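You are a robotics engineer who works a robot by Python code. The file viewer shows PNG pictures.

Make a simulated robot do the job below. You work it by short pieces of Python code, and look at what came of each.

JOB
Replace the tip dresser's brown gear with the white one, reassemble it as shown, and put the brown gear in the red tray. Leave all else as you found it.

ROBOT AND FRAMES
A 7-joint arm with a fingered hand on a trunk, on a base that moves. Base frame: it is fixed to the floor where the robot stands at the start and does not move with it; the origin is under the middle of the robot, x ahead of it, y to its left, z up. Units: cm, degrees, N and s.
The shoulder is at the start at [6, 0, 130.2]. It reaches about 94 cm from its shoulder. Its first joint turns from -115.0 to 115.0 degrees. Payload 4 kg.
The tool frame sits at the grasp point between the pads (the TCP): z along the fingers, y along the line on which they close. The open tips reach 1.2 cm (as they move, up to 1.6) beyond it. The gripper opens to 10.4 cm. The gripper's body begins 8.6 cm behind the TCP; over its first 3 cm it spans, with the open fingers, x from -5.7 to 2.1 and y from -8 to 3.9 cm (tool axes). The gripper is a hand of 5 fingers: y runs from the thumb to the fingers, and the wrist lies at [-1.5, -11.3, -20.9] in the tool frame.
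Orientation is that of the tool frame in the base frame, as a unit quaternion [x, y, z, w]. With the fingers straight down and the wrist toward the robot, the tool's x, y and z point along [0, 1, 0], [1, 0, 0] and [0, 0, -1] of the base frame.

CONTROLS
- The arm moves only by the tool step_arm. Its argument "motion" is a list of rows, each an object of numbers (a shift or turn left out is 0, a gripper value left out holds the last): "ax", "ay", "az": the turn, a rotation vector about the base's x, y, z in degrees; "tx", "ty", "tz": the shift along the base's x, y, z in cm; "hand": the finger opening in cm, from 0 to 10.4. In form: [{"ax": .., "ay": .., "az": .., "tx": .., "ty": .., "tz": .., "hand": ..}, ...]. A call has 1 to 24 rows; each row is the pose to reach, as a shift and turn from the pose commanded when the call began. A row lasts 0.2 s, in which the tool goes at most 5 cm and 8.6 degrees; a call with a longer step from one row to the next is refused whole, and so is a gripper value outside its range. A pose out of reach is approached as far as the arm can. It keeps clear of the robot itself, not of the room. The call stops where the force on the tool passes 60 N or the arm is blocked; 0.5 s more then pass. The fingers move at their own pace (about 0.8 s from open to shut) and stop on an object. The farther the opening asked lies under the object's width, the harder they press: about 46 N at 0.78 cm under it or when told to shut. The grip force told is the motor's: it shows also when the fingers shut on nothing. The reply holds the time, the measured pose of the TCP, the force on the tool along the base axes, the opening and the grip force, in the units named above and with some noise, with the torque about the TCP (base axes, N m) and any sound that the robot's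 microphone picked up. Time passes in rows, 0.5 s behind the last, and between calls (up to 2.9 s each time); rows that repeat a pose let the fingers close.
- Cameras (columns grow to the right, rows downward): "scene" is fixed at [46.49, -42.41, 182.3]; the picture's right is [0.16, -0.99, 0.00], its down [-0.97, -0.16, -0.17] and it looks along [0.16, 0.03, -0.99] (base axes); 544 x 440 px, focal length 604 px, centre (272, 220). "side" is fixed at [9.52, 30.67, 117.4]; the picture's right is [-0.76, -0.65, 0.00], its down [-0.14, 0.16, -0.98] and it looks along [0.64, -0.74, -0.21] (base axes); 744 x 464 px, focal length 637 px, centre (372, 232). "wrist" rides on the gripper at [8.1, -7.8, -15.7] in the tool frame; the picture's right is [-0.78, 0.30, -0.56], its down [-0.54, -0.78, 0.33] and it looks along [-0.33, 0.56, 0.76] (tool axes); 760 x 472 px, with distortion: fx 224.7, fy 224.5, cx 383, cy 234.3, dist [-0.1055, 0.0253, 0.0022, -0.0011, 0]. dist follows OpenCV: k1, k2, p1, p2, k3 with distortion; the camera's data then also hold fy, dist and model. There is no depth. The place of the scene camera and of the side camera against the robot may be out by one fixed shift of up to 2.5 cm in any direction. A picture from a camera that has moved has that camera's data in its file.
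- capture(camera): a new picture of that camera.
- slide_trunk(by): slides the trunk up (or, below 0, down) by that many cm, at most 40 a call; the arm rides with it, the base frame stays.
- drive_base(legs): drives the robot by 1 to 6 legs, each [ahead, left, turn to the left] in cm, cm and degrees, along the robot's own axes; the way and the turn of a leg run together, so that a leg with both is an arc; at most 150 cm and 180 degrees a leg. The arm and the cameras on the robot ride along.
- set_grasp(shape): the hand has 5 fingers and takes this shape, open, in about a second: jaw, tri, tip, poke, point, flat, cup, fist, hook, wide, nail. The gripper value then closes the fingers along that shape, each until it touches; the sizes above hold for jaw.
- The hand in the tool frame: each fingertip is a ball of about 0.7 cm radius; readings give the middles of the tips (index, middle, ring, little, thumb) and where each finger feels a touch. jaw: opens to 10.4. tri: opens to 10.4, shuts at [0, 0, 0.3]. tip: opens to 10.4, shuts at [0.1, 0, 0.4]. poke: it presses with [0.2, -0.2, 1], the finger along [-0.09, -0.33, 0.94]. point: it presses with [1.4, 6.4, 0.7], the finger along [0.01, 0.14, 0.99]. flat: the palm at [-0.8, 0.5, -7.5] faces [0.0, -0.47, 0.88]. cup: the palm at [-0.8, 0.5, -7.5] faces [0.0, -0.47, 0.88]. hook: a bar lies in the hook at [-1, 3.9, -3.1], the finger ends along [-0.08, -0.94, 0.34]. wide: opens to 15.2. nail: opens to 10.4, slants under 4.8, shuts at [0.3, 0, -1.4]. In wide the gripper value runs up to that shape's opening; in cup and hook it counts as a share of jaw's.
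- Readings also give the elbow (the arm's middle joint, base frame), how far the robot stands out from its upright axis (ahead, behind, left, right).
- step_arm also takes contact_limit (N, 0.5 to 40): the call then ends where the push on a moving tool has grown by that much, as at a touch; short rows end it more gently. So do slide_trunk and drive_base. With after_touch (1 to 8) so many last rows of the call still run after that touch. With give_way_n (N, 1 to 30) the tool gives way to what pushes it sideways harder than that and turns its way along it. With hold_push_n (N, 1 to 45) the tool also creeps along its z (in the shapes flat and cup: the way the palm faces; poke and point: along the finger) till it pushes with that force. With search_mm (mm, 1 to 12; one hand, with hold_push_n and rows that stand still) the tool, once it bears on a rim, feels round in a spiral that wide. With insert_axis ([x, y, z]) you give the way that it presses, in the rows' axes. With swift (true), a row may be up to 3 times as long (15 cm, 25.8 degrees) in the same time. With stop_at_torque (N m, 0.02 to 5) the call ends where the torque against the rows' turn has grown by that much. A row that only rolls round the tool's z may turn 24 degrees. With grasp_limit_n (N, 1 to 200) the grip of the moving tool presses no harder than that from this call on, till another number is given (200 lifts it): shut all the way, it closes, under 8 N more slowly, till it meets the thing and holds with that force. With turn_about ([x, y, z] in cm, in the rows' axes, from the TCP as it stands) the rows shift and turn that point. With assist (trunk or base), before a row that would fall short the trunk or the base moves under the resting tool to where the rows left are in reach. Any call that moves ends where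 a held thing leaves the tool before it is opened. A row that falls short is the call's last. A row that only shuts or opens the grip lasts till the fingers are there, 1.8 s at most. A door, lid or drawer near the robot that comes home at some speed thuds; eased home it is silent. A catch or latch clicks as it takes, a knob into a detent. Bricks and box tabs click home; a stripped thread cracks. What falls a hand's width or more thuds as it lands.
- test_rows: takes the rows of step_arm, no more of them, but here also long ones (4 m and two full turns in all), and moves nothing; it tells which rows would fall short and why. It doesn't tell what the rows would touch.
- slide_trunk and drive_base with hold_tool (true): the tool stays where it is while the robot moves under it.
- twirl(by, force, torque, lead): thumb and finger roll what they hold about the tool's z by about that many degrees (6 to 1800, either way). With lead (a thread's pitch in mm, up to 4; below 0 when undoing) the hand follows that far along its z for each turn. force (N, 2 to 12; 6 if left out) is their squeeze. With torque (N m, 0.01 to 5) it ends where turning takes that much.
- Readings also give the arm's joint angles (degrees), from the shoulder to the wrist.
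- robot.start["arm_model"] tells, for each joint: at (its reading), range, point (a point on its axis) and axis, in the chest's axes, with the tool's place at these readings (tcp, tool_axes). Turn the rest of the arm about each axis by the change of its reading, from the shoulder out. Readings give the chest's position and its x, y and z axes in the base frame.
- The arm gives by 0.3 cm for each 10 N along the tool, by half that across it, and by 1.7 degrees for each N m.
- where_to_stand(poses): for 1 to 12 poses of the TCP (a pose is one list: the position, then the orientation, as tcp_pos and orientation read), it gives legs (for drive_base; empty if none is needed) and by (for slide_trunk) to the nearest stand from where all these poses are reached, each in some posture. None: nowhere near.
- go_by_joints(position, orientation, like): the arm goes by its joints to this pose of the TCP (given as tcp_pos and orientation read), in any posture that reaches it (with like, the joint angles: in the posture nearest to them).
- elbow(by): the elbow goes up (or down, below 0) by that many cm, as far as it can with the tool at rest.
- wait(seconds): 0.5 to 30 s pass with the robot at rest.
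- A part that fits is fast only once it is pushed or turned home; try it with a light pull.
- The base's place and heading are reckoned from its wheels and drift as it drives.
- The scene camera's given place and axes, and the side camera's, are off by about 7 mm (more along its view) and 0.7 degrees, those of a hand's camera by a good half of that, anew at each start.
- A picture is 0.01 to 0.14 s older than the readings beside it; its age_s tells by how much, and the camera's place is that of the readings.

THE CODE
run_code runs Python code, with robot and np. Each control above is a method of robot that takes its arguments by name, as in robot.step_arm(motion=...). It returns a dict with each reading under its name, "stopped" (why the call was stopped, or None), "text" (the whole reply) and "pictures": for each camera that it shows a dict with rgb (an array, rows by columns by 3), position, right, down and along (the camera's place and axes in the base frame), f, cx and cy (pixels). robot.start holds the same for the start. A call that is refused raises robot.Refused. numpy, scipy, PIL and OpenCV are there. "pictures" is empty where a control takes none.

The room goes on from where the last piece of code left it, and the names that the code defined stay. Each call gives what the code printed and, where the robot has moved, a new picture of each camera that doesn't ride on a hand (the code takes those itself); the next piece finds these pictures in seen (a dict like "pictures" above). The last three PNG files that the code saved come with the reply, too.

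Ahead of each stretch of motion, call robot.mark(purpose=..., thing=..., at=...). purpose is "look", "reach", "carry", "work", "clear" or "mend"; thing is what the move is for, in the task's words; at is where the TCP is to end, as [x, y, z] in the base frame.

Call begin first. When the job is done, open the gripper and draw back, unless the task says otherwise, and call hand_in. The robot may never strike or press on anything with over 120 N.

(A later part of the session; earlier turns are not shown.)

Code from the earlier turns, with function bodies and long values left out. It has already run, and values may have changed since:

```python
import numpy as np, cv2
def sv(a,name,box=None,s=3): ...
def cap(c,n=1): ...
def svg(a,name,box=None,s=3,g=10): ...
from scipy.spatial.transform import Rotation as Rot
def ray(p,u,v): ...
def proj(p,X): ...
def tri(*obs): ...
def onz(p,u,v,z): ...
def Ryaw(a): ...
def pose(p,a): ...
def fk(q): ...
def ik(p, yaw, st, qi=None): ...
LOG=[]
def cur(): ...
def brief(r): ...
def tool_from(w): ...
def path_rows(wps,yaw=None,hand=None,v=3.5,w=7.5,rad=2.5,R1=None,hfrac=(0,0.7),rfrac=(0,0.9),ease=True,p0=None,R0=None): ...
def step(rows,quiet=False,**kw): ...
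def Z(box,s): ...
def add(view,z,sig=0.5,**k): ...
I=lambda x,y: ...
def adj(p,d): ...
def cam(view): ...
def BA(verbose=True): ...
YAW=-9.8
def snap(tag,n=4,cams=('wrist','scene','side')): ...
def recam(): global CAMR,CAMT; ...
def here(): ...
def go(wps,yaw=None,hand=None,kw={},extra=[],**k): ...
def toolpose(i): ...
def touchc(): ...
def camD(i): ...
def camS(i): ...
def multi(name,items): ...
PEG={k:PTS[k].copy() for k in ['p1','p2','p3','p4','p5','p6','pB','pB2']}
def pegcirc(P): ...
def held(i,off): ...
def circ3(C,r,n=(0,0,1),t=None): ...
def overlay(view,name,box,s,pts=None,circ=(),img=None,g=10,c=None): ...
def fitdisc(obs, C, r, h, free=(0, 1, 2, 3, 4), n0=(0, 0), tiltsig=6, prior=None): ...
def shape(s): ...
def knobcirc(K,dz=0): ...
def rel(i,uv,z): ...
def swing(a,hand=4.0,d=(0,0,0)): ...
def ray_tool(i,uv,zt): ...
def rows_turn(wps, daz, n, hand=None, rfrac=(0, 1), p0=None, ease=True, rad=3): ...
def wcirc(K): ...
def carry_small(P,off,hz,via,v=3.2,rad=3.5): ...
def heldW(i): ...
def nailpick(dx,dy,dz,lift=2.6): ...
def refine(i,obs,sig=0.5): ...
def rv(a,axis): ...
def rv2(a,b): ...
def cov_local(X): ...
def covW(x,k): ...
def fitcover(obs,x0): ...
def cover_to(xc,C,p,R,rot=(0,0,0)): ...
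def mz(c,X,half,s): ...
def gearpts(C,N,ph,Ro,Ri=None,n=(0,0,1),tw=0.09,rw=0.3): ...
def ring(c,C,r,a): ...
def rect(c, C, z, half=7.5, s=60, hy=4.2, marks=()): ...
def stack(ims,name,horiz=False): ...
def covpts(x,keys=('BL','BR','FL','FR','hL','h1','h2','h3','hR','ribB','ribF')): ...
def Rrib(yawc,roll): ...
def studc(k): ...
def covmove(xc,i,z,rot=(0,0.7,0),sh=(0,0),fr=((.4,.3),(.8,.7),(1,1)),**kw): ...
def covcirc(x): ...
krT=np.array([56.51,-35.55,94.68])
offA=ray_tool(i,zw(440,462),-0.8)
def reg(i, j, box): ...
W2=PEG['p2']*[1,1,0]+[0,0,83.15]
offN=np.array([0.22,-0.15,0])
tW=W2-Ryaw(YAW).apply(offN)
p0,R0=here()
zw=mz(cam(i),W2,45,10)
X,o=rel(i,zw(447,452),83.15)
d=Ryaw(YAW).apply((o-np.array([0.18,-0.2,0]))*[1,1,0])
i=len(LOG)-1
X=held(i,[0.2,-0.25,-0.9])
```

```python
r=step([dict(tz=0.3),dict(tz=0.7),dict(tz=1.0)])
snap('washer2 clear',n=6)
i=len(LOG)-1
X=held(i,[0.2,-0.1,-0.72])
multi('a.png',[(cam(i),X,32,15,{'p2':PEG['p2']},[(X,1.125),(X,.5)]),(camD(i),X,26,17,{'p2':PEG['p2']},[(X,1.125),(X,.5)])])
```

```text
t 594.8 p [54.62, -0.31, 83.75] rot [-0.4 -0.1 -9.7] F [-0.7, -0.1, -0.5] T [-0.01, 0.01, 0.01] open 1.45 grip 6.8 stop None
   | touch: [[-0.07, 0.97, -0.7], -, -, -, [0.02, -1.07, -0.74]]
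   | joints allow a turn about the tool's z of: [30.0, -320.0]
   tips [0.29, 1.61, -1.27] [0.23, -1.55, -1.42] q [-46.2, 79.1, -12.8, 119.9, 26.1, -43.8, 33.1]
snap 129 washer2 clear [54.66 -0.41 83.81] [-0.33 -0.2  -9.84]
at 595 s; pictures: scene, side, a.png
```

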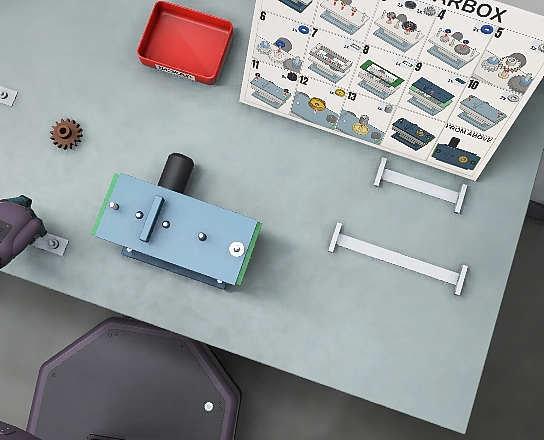

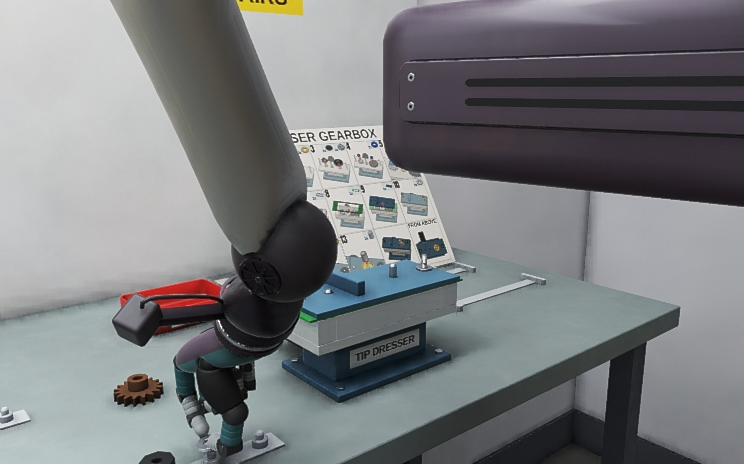

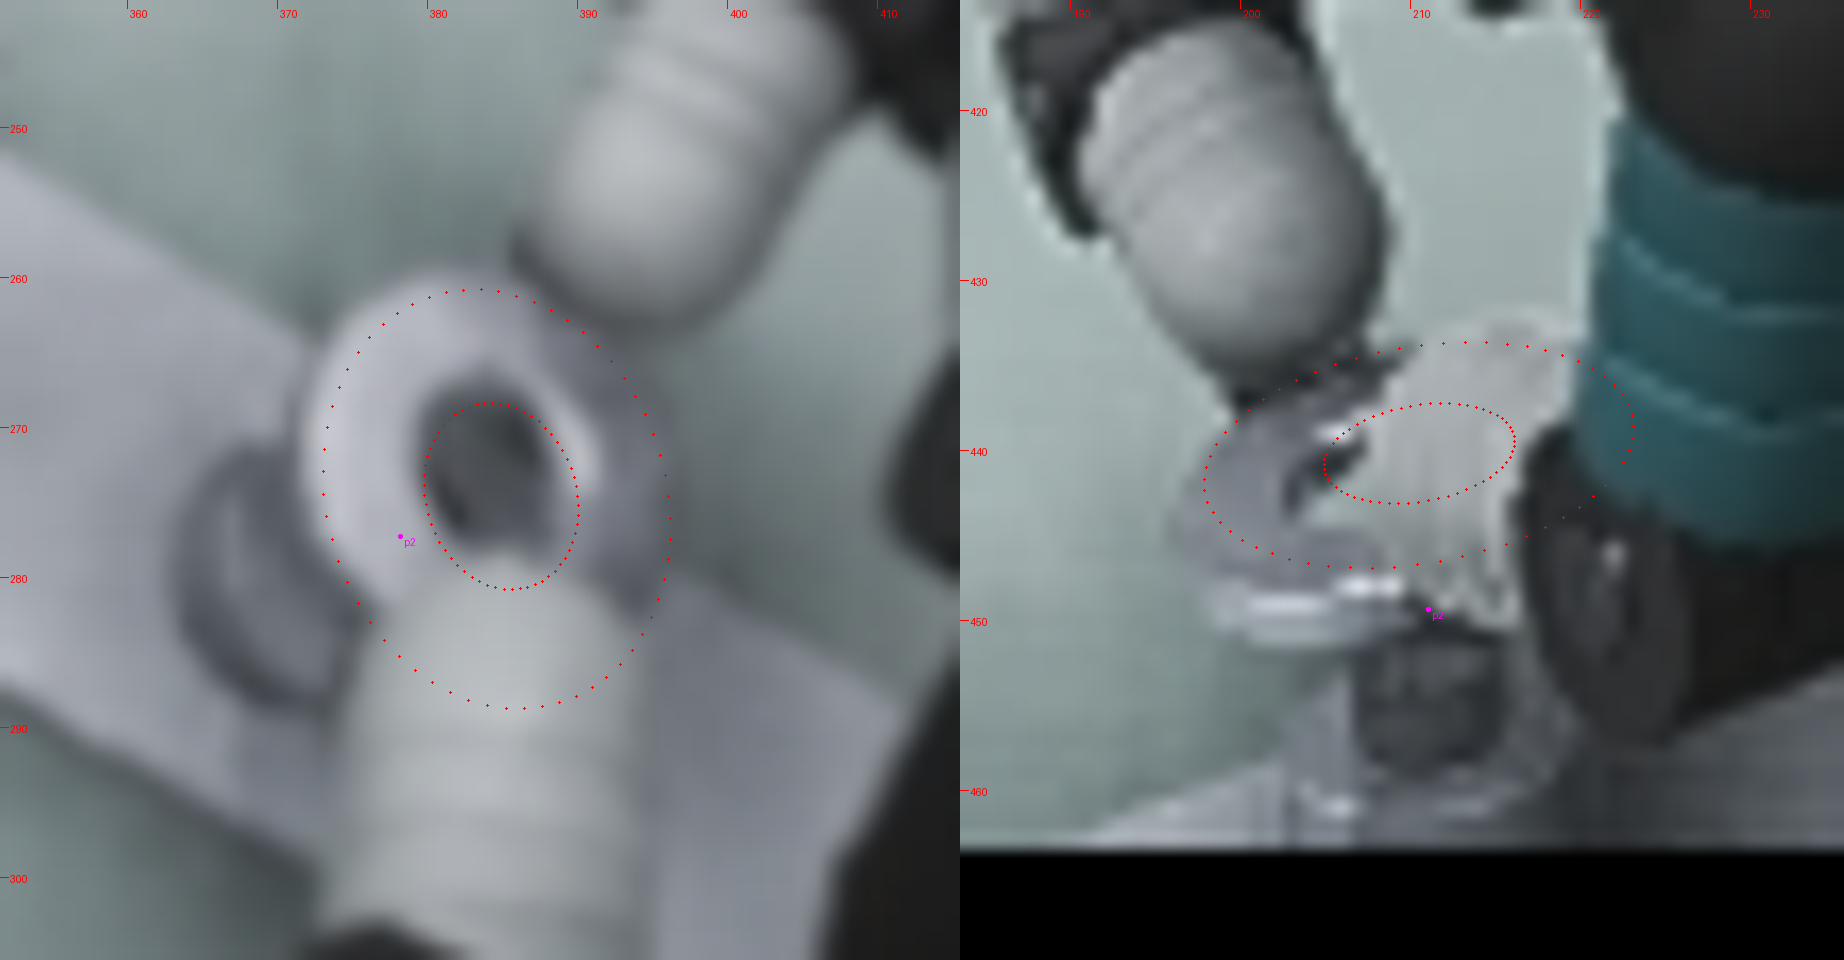

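```python
i=129;zw=mz(cam(i),held(i,[0.2,-0.1,-0.72]),32,15)
offA=ray_tool(i,zw(505,468),-0.8);print(offA)
klT=np.array([59.77,-16.65,94.68])
t=klT-Ryaw(YAW).apply(offA*[1,1,0]);t[2]=94.68+0.45+0.28-0.8
p0,R0=here()
r=go([[55.2,-1.5,96.3],[t[0]-0.2,t[1]+0.7,96.5],t],YAW,rad=3,v=2.6)
snap('washer2 over KL',n=8)
i=len(LOG)-1
X=held(i,offA);print(X)
multi('a.png',[(cam(i),X,32,15,{'k':klT},[(X,1.125),(X,.5),(klT,.4),(klT-[0,0,2.01],.4)]),(camD(i),X-[0,0,1],24,19,{'k':klT},[(X,1.125),(X,.5),(klT,.4)])])
```

```text
[ 0.28  0.01 -0.8 ]
t 598.4 p [59.7, -16.88, 94.74] rot [ 0.2 -0.1 -9.8] F [0.1, 0.7, 0.1] T [0.0, -0.01, 0.02] open 1.44 grip 6.5 stop None
   | touch: [[-0.11, 1.01, -0.72], -, -, -, [0.01, -1.04, -0.85]]
   | joints allow a turn about the tool's z of: [220.0, -340.0]
   tips [0.29, 1.61, -1.27] [0.24, -1.58, -1.54] q [-14.3, 59.7, -23.8, 129.1, -13.9, -44.1, 31.6]
snap 130 washer2 over KL [ 59.76 -16.92  94.52] [ 0.21  0.04 -9.82]
[ 59.82 -16.65  95.32]
at 598 s; pictures: scene, side, a.png
```

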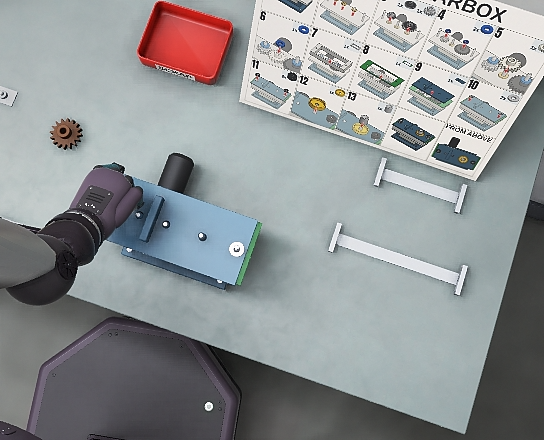

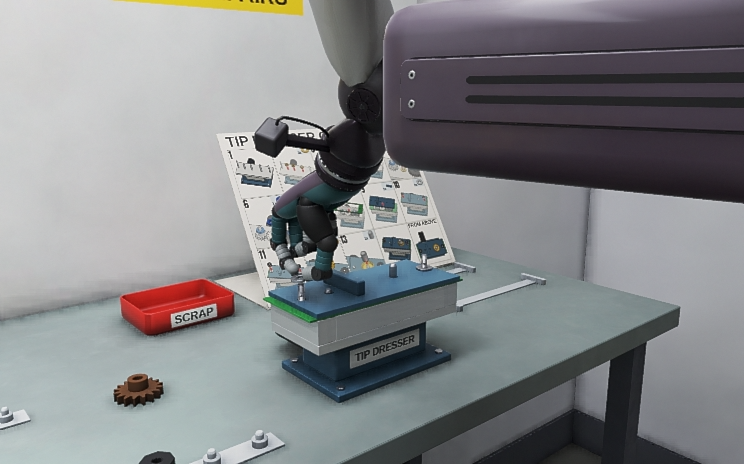

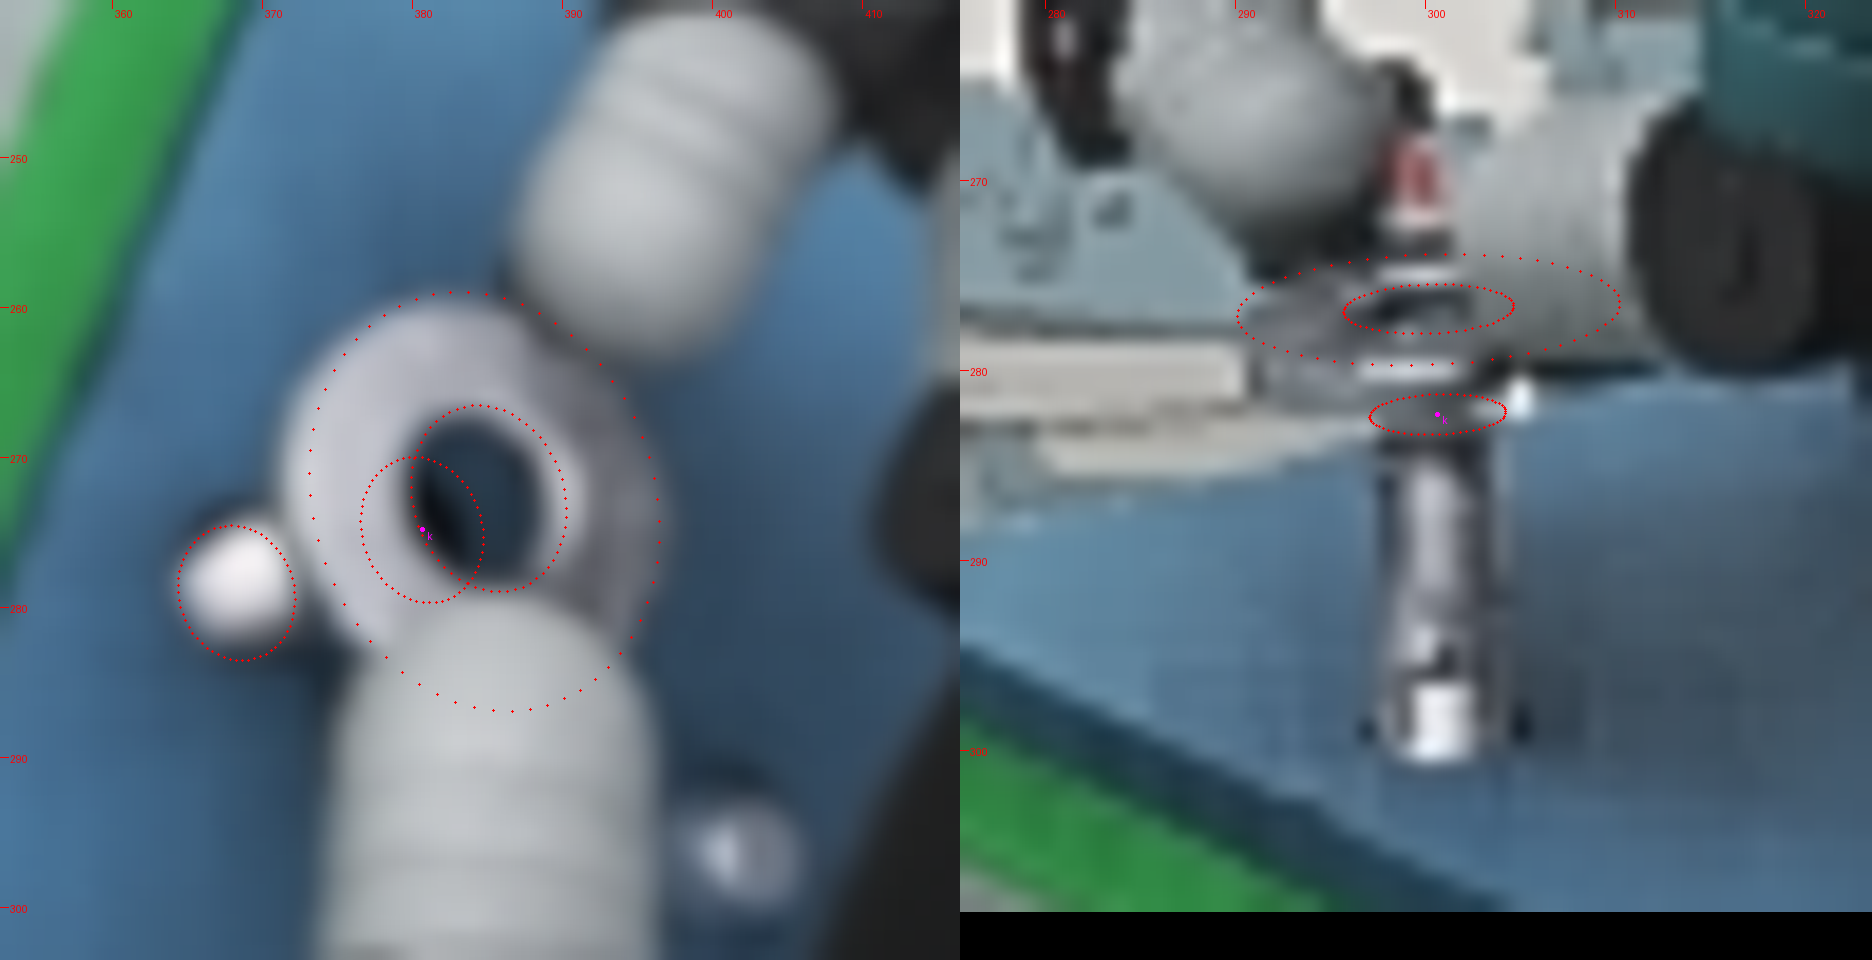

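```python
r=step([dict(tx=-0.05,ty=-0.03,tz=-0.1),dict(tx=-0.05,ty=-0.03,tz=-0.27)])
snap('washer2 over KL b',n=8)
i=len(LOG)-1
X=held(i,offA);print(X)
multi('a.png',[(cam(i),X,32,15,{'k':klT},[(X,.5),(klT,.4),(klT-[0,0,2.01],.4)]),(camD(i),klT,24,19,{'k':klT},[(klT,.4)])])
```

```text
t 599.1 p [59.71, -16.81, 94.49] rot [  0.2  -0.1 -10. ] F [0.2, -0.1, -0.3] T [0.0, -0.04, -0.03] open 1.44 grip 7.0 stop None
   | touch: [[-0.09, 1.07, -0.82], -, -, -, [-0.04, -1.12, -0.82]]
   | joints allow a turn about the tool's z of: [220.0, -340.0]
   tips [0.29, 1.61, -1.27] [0.24, -1.58, -1.54] q [-14.3, 60.2, -23.7, 128.9, -13.6, -44.5, 31.5]
snap 131 washer2 over KL b [ 59.62 -16.98  94.47] [ 0.06 -0.01 -9.87]
[ 59.68 -16.71  95.27]
at 599 s; pictures: scene, side, a.png
```

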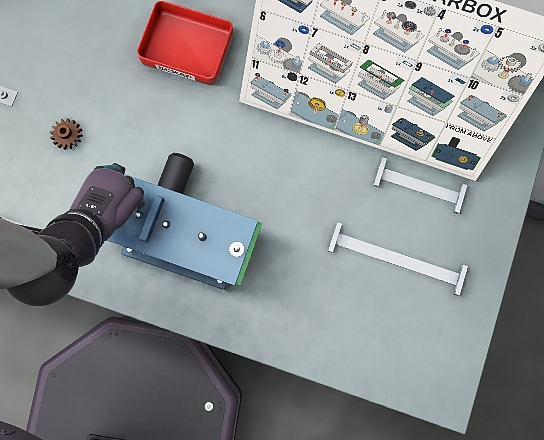

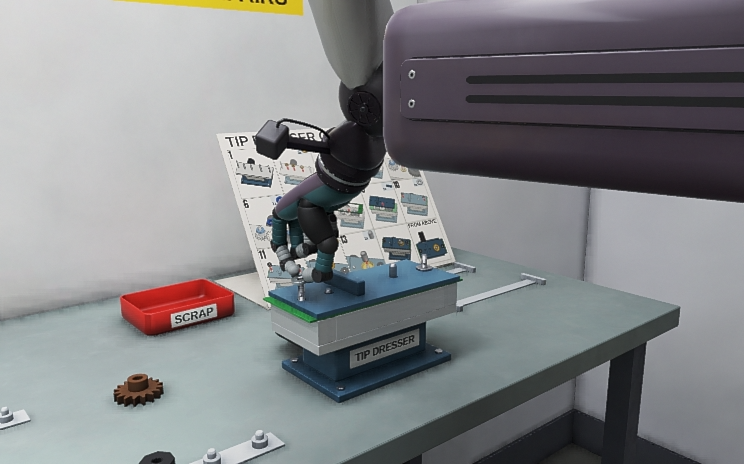

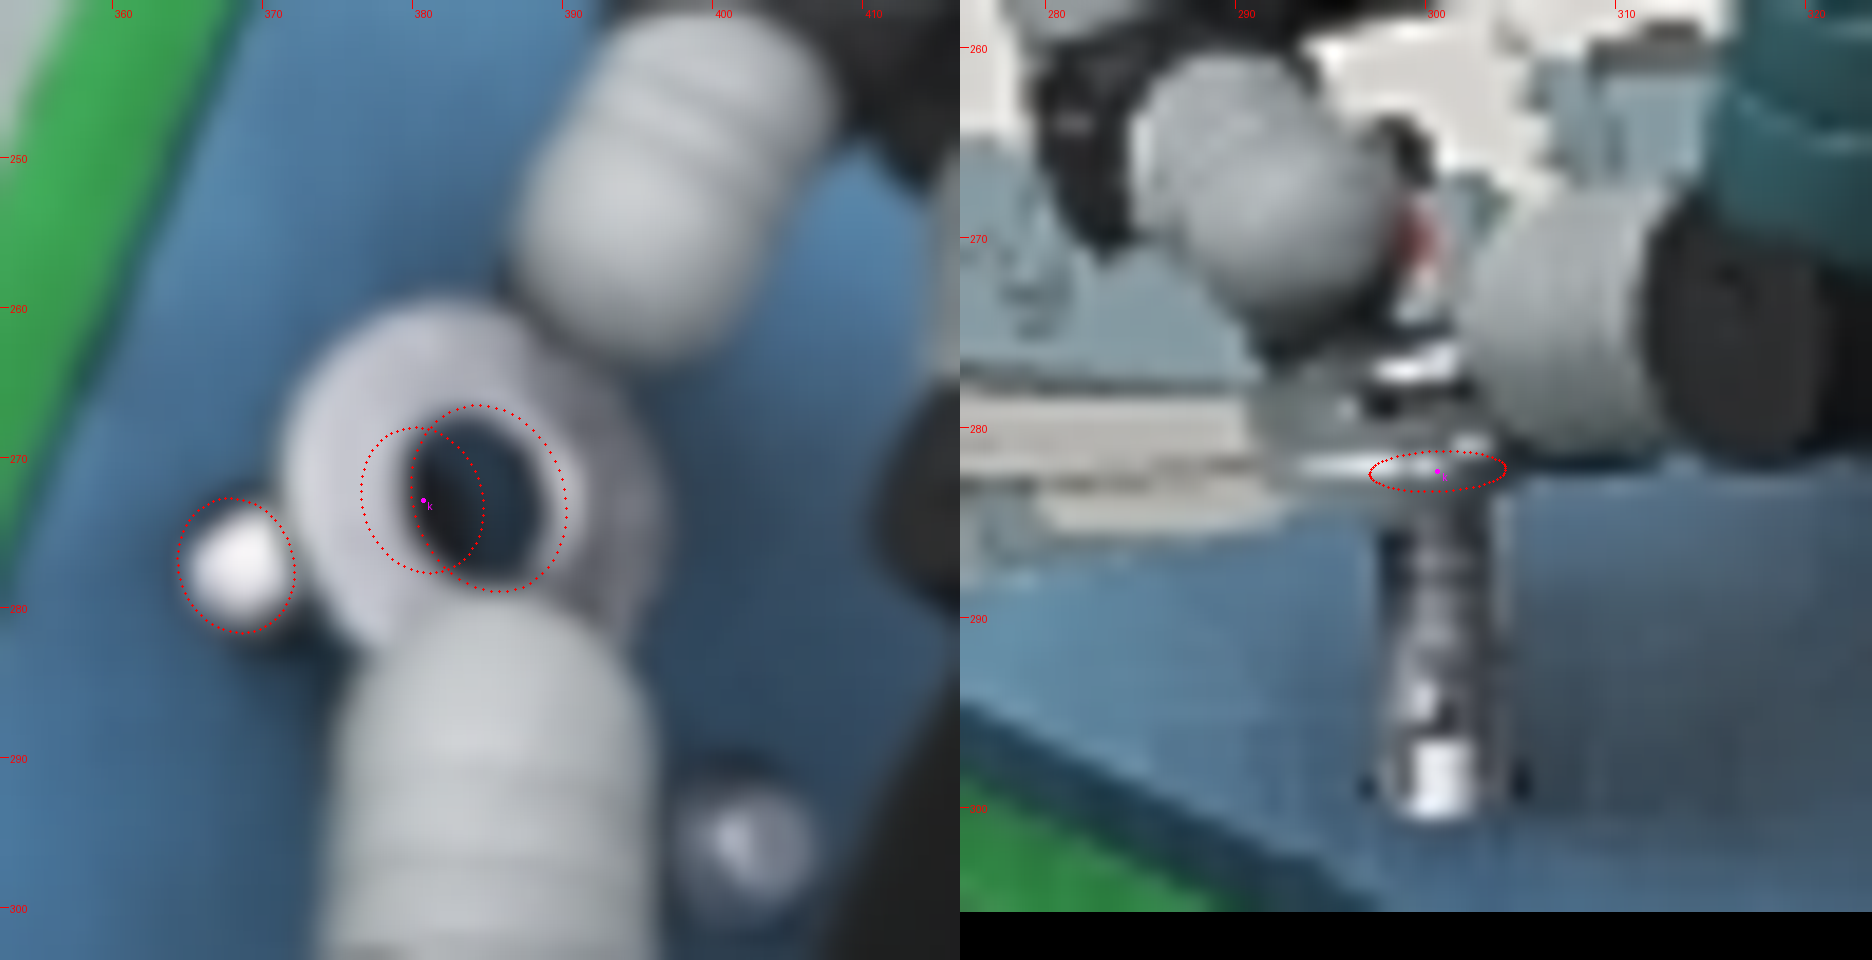

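```python
r=step([dict(tx=-0.05,ty=0.13,tz=-0.03),dict(tx=-0.05,ty=0.13,tz=-0.12)],quiet=True)
r=step([{}]*5,hold_push_n=2)
snap('washer2 over KL c',n=8)
i=len(LOG)-1
X=held(i,offA);print(X)
multi('a.png',[(cam(i),X,32,15,{'k':klT},[(klT-[0,0,2.01],.4)]),(camD(i),klT,24,19,{'k':klT},[(klT,.4)])])
```

```text
t 601.0 p [59.71, -16.95, 93.96] rot [ 0.2 -0.1 -9.8] F [0.5, -1.1, 1.7] T [0.01, 0.02, -0.04] open 1.54 grip 6.5 stop None
   | mean force: [0.31, 0.0, -0.02]
   | touch: [[-0.12, 0.9, -0.79], -, -, -, [-0.15, -1.11, -0.63]]
   | joints allow a turn about the tool's z of: [220.0, -340.0]
   tips [0.3, 1.51, -1.4] [0.09, -1.6, -1.45] q [-14.3, 61.1, -23.5, 128.6, -13.1, -45.0, 31.4]
snap 132 washer2 over KL c [ 59.74 -16.77  93.89] [ 0.13 -0.01 -9.85]
[ 59.8  -16.49  94.69]
at 601 s; pictures: scene, side, a.png
```

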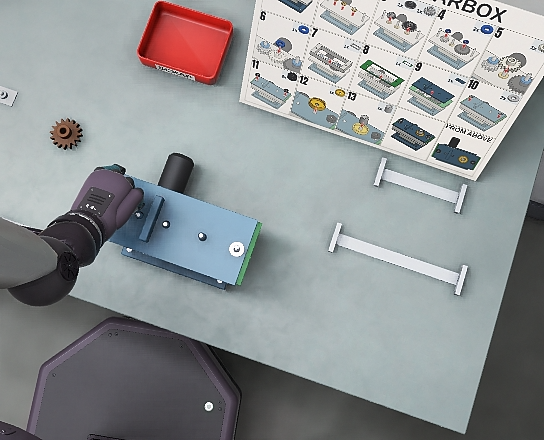

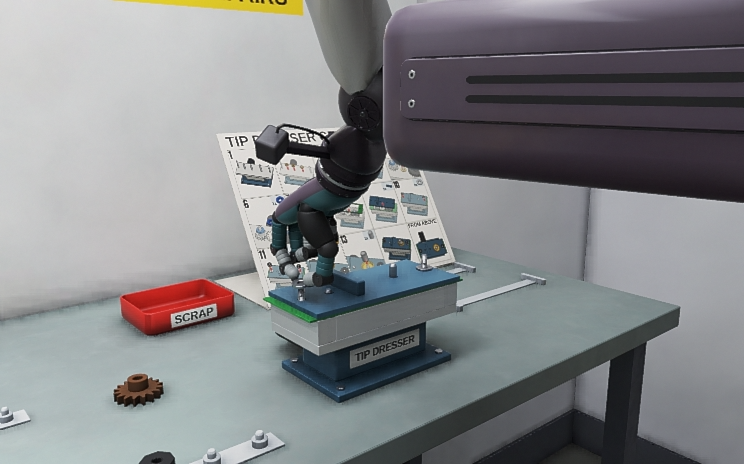

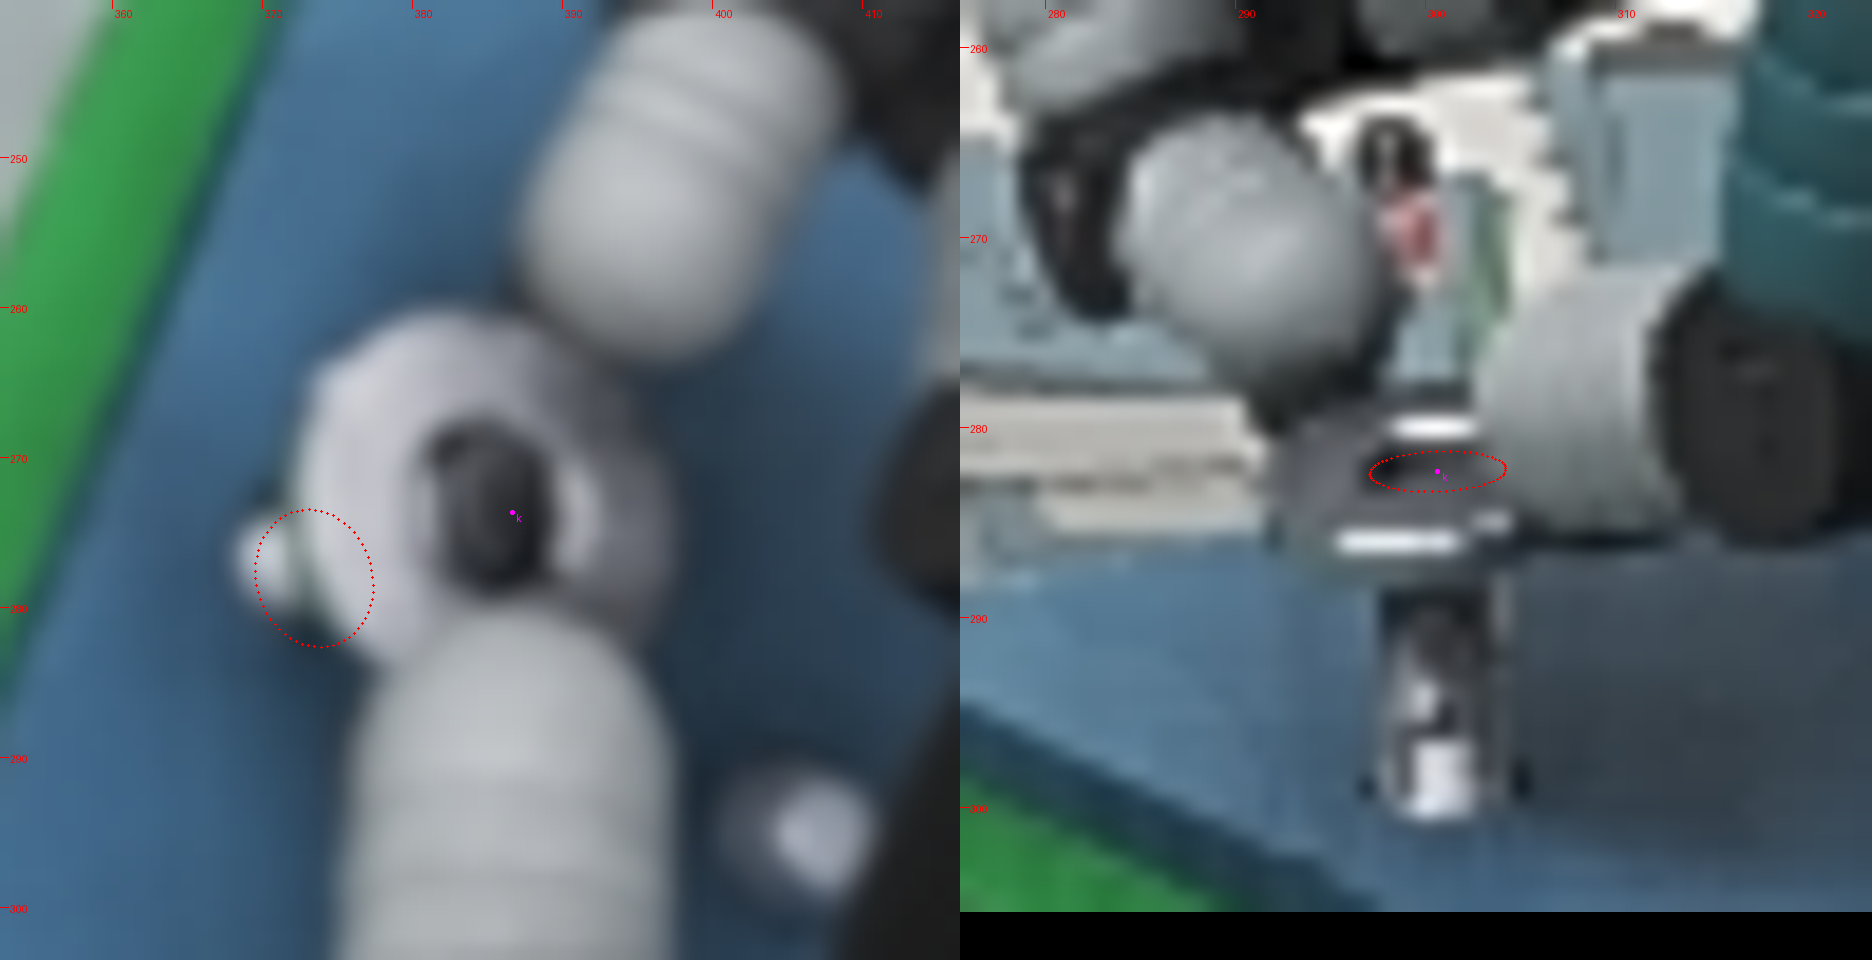

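```python
r=step([dict(tx=0.02,ty=-0.04)]+[dict(tx=0.04,ty=-0.07)]*5,hold_push_n=2.5)
snap('washer2 over KL d',n=8)
i=len(LOG)-1
X=held(i,offA);print(X)
multi('a.png',[(cam(i),X,32,15,{'k':klT},[(klT-[0,0,2.01],.4)]),(camD(i),klT,24,19,{'k':klT},[(klT,.4)])])
```

```text
t 602.9 p [59.66, -16.86, 93.84] rot [ 0.2  0.  -9.8] F [1.1, -0.4, -0.9] T [-0.02, 0.0, 0.04] open 1.58 grip 2.7 stop None
   | mean force: [1.48, 0.05, 1.27]
   | touch: [[-0.21, 1.0, -0.85], -, -, -, [0.01, -1.02, -0.79]]
   | joints allow a turn about the tool's z of: [220.0, -340.0]
   tips [0.3, 1.51, -1.4] [0.18, -1.59, -1.49] q [-14.1, 61.4, -23.4, 128.4, -13.1, -45.1, 31.4]
snap 133 washer2 over KL d [ 59.74 -16.88  93.77] [ 0.19  0.11 -9.83]
[ 59.8  -16.6   94.57]
at 603 s; pictures: scene, side, a.png
```

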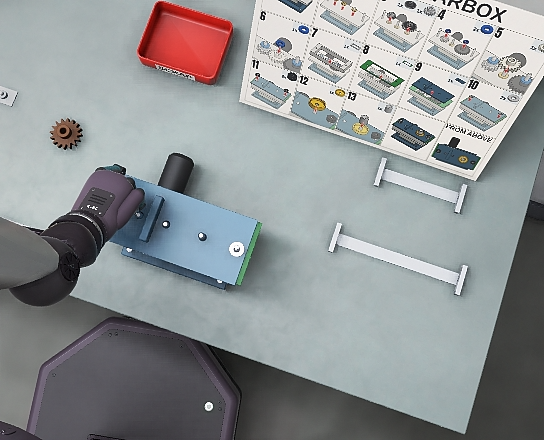

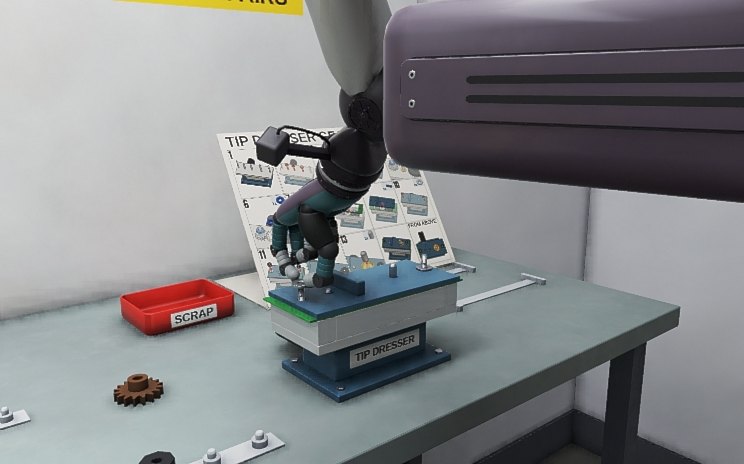

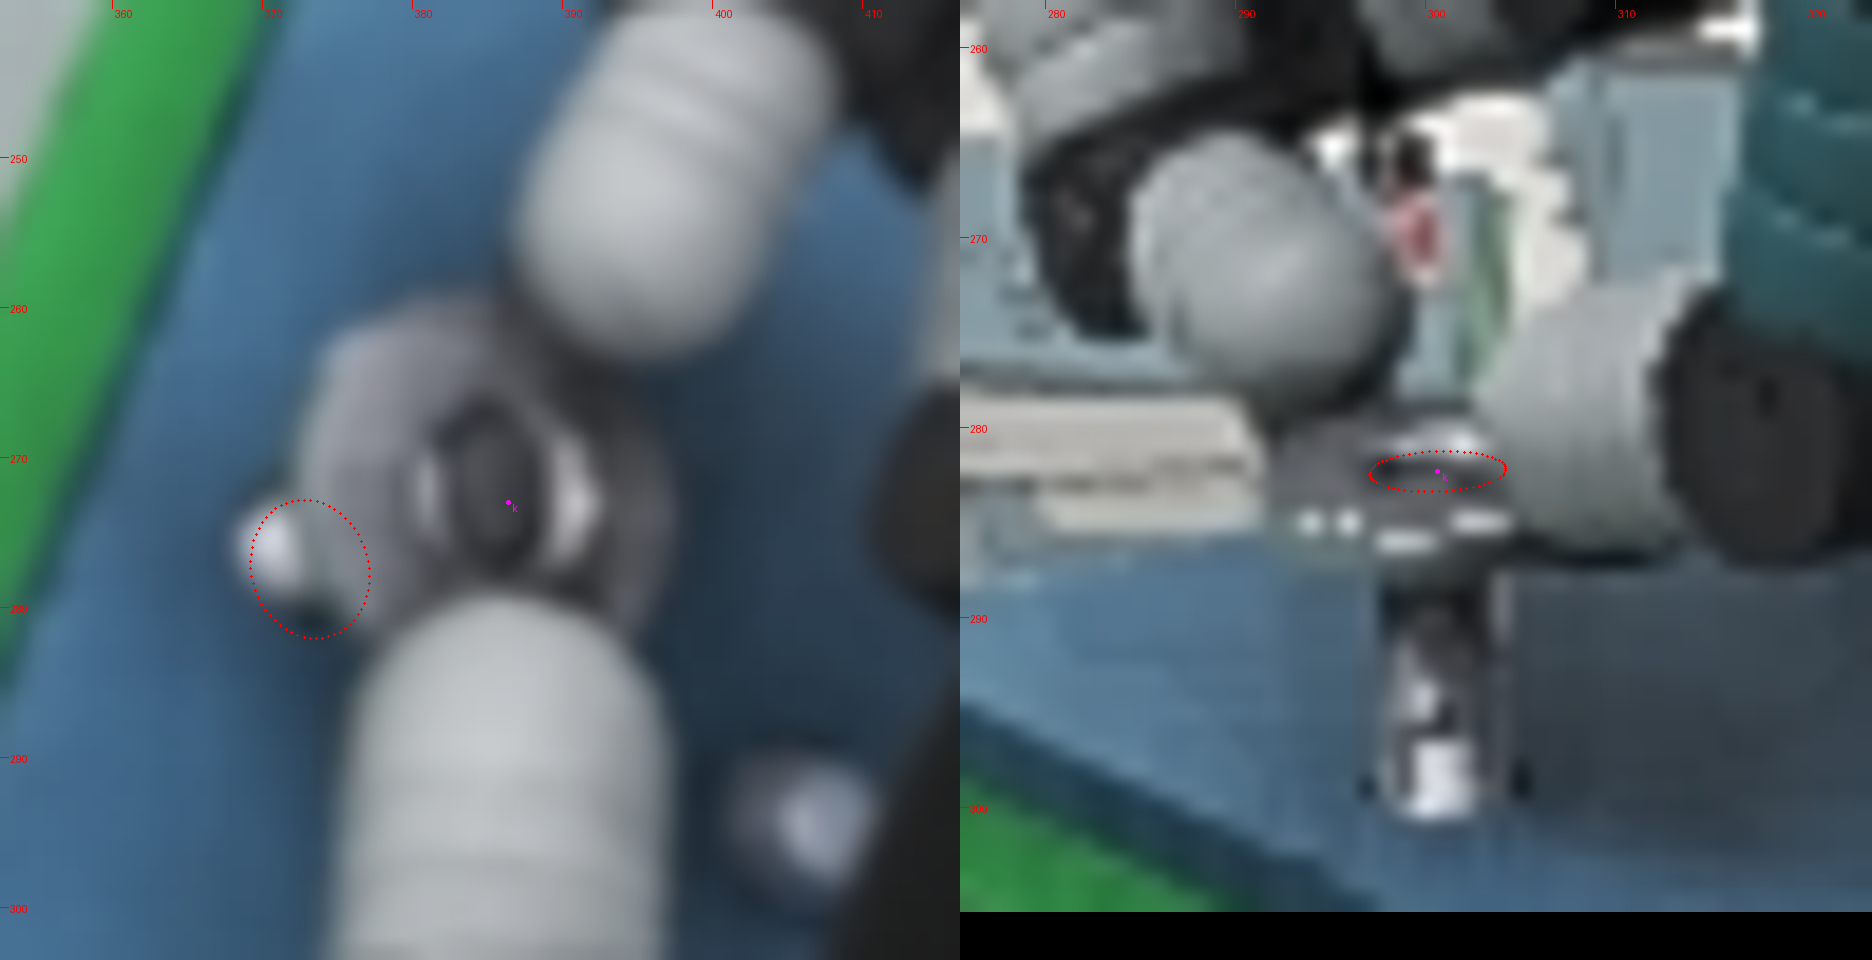

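```python
r=step([dict(tx=0.04,hand=0),dict(tx=0.09)]+[dict(tx=0.13)]*5,hold_push_n=2.5,grasp_limit_n=5.5)
snap('washer2 over KL e',n=8)
i=len(LOG)-1
X=held(i,offA);print(X)
multi('a.png',[(cam(i),X,32,15,{'k':klT},[(klT-[0,0,2.01],.4)]),(camD(i),klT,24,19,{'k':klT},[(klT,.4)])])
```

```text
t 605.0 p [59.75, -16.88, 93.48] rot [ 0.2 -0.1 -9.8] F [0.3, -2.1, -0.4] T [-0.02, -0.02, 0.01] open 1.4 grip 4.4 stop None
   | mean force: [-0.26, -0.69, -0.05]
   | touch: [[-0.09, 0.97, -0.86], -, -, -, [0.01, -1.11, -0.68]]
   | joints allow a turn about the tool's z of: [220.0, -340.0]
   tips [0.32, 1.38, -1.35] [0.18, -1.59, -1.49] q [-14.1, 62.3, -23.1, 127.8, -12.7, -45.4, 31.3]
snap 134 washer2 over KL e [ 59.89 -16.98  93.28] [ 0.14 -0.13 -9.86]
[ 59.94 -16.71  94.08]
at 605 s; pictures: scene, side, a.png
```

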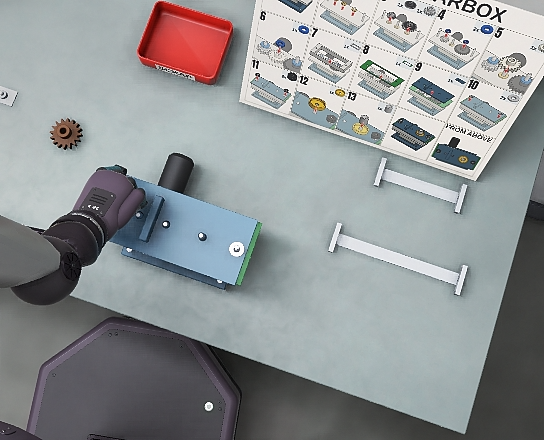

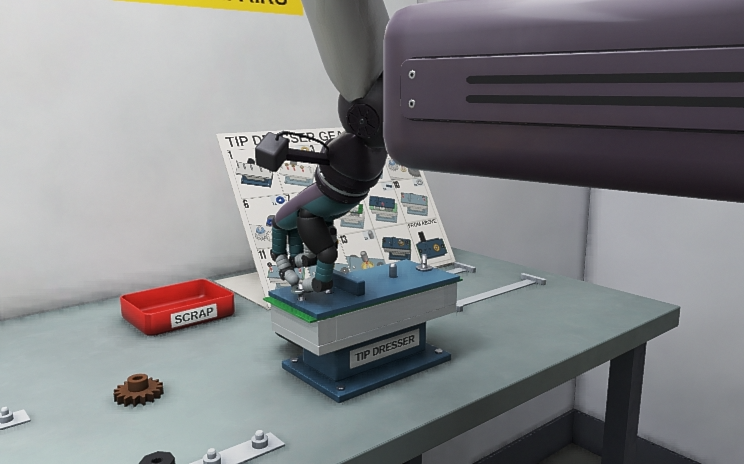

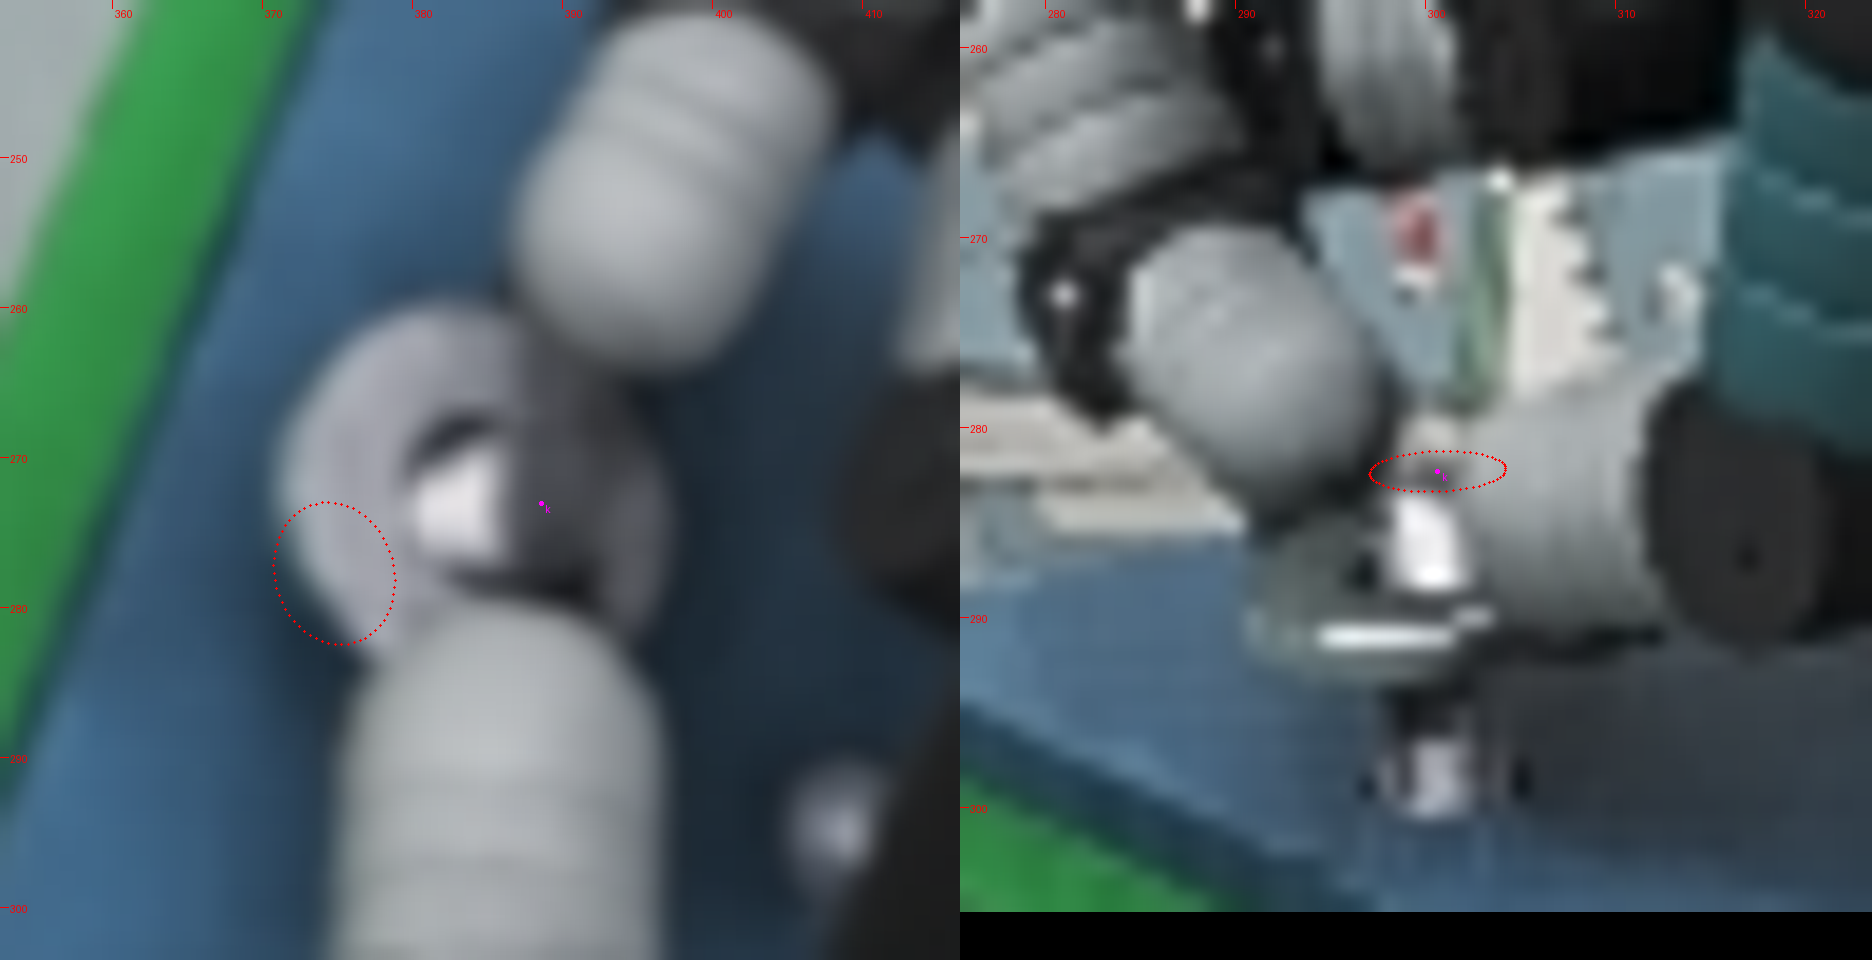

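```python
r=step([dict(tz=z,ty=-0.03) for z in (-.2,-.45,-.7,-.95,-1.15,-1.25)],contact_limit=3)
snap('washer2 down',n=6)
i=len(LOG)-1
multi('a.png',[(cam(i),held(i,offA),40,12,{'k':klT},[]),(camD(i),klT-[0,0,1],24,19,{'k':klT},[(klT,.4),(klT-[0,0,1.73],1.125)])])
known=('time','tcp_pos','orientation','ft_force','wrist_torque','opening','gripper_force','shape','fingertips','joint angles','elbow','trunk travel','robot x','stands out','chest')
for k in range(24,39):
    r=LOG[k]['r'];print(k,LOG[k]['tag'],r['time'],r['tcp_pos'],np.degrees((Rot.from_quat(r['orientation'])*Ryaw(0).inv()).as_rotvec()).round(0),r['opening'],r['gripper_force'],r['wrist_torque'],r['stopped'])
    for l in r['text'].split('\n'):
        if not l.startswith(known): print('     |',l)
```

```text
t 606.5 p [59.79, -16.93, 92.11] rot [ 0.2 -0.1 -9.8] F [-0.4, -0.2, 1.7] T [0.0, 0.04, 0.0] open 1.43 grip 5.4 stop None
   | touch: [[0.02, 0.9, -0.82], -, -, -, [0.0, -1.12, -0.67]]
   | joints allow a turn about the tool's z of: [220.0, -330.0]
   tips [0.29, 1.39, -1.4] [0.15, -1.59, -1.45] q [-13.7, 64.7, -22.6, 126.5, -11.8, -46.5, 31.2]
snap 135 washer2 down [ 59.96 -17.02  92.17] [ 0.12  0.01 -9.81]
24 overKL 74.8 [59.64, -16.62, 96.57] [  0.   0. -10.] 4.78 0.2 [-0.02, 0.03, 0.01] None
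     | joints allow a turn about the tool's z of: [340.0, -50.0]
25 atKL 75.9 [59.79, -16.61, 94.48] [  0.   0. -10.] 3.47 0.0 [-0.02, 0.0, 0.0] None
     | joints allow a turn about the tool's z of: [340.0, -340.0]
26 KLturn1 103.4 [59.85, -16.66, 94.94] [ -1.   1. 170.] 3.48 0.1 [-0.05, 0.01, 0.0] None
     | mean force: [0.1, 0.07, 0.03]
     | fingers rolled: -360.0
     | strokes: 3
27 KLback 107.1 [59.72, -16.79, 94.89] [  0.   0. -90.] 4.15 0.0 [0.02, -0.02, -0.02] None
     | joints allow a turn about the tool's z of: [140.0, -360.0]
28 KLturn2 160.6 [59.66, -16.69, 94.85] [ 0. -1. 90.] 2.66 0.0 [0.04, 0.01, -0.03] None
     | mean force: [-0.2, -0.34, 0.15]
     | fingers rolled: -720.0
     | strokes: 5
29 KLturn3 193.5 [59.79, -16.79, 95.6] [  -1.   -0. -140.] 2.17 6.3 [0.01, 0.05, -0.03] it has come off its thread and is still held
     | touch: [[0.1, 1.29, 0.37], -, -, -, [0.02, -1.6, 0.31]]
     | fingers rolled: -490.0
     | strokes: 3
     | stopped: it has come off its thread and is still held
30 hover4 202.3 [56.4, 9.8, 86.04] [ -0.  -0. -10.] 1.88 14.9 [-0.02, 0.02, 0.0] None
     | touch: [[0.07, 1.32, 0.42], -, -, -, [-0.01, -1.48, 0.3]]
     | joints allow a turn about the tool's z of: [170.0, -360.0]
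31 seat4 204.4 [56.3, 9.7, 84.55] [ -0.   0. -10.] 1.92 15.1 [-0.02, -0.02, 0.01] stopped in row 7: the force on the tool changed by as much as was asked; the commanded pose now lies on the row's line, as far along as the tool got
     | touch: [[0.04, 1.31, 0.34], -, -, -, [0.04, -1.56, 0.28]]
     | joints allow a turn about the tool's z of: [170.0, -360.0]
     | stopped in row 7: the force on the tool changed by as much as was asked; the commanded pose now lies on the row's line, as far along as the tool got
32 KLparked 206.6 [56.36, 9.76, 87.01] [-0.  0. -9.] 4.17 0.0 [0.02, -0.04, 0.03] None
     | joints allow a turn about the tool's z of: [180.0, -360.0]
33 overKR 210.7 [56.48, -35.7, 96.66] [  -0.    0. -100.] 4.17 0.0 [-0.04, -0.01, 0.01] None
     | joints allow a turn about the tool's z of: [150.0, -360.0]
34 KRturn 279.4 [56.37, -35.67, 94.8] [  -0.   -0. -149.] 3.25 0.0 [0.01, -0.02, -0.02] None
     | mean force: [0.0, -0.23, -0.06]
     | fingers rolled: -1030.0
     | strokes: 6
35 KRturn2 308.7 [56.52, -35.53, 95.34] [  -0.   -0. -150.] 2.24 6.3 [-0.03, -0.02, -0.01] it has come off its thread and is still held
     | touch: [[0.12, 1.42, 0.39], -, -, -, [-0.17, -1.46, 0.3]]
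     | fingers rolled: -490.0
     | strokes: 3
     | stopped: it has come off its thread and is still held
36 hover3 317.1 [55.35, 4.4, 86.19] [ -0.   0. -10.] 2.17 15.4 [0.01, 0.0, -0.03] None
     | touch: [[0.12, 1.47, 0.37], -, -, -, [-0.02, -1.26, 0.34]]
     | joints allow a turn about the tool's z of: [190.0, -330.0]
37 seat3 319.2 [55.39, 4.98, 84.5] [ -0.   0. -10.] 2.16 15.1 [0.03, 0.07, -0.01] stopped in row 7: the force on the tool changed by as much as was asked; the commanded pose now lies on the row's line, as far along as the tool got
     | touch: [[0.14, 1.47, 0.46], -, -, -, [0.01, -1.28, 0.31]]
     | joints allow a turn about the tool's z of: [190.0, -330.0]
     | stopped in row 7: the force on the tool changed by as much as was asked; the commanded pose now lies on the row's line, as far along as the tool got
38 KRparked 321.5 [55.23, 4.93, 87.04] [ -0.   0. -10.] 4.16 0.0 [0.0, 0.0, 0.0] None
     | joints allow a turn about the tool's z of: [190.0, -360.0]
at 606 s; pictures: scene, side, a.png
```

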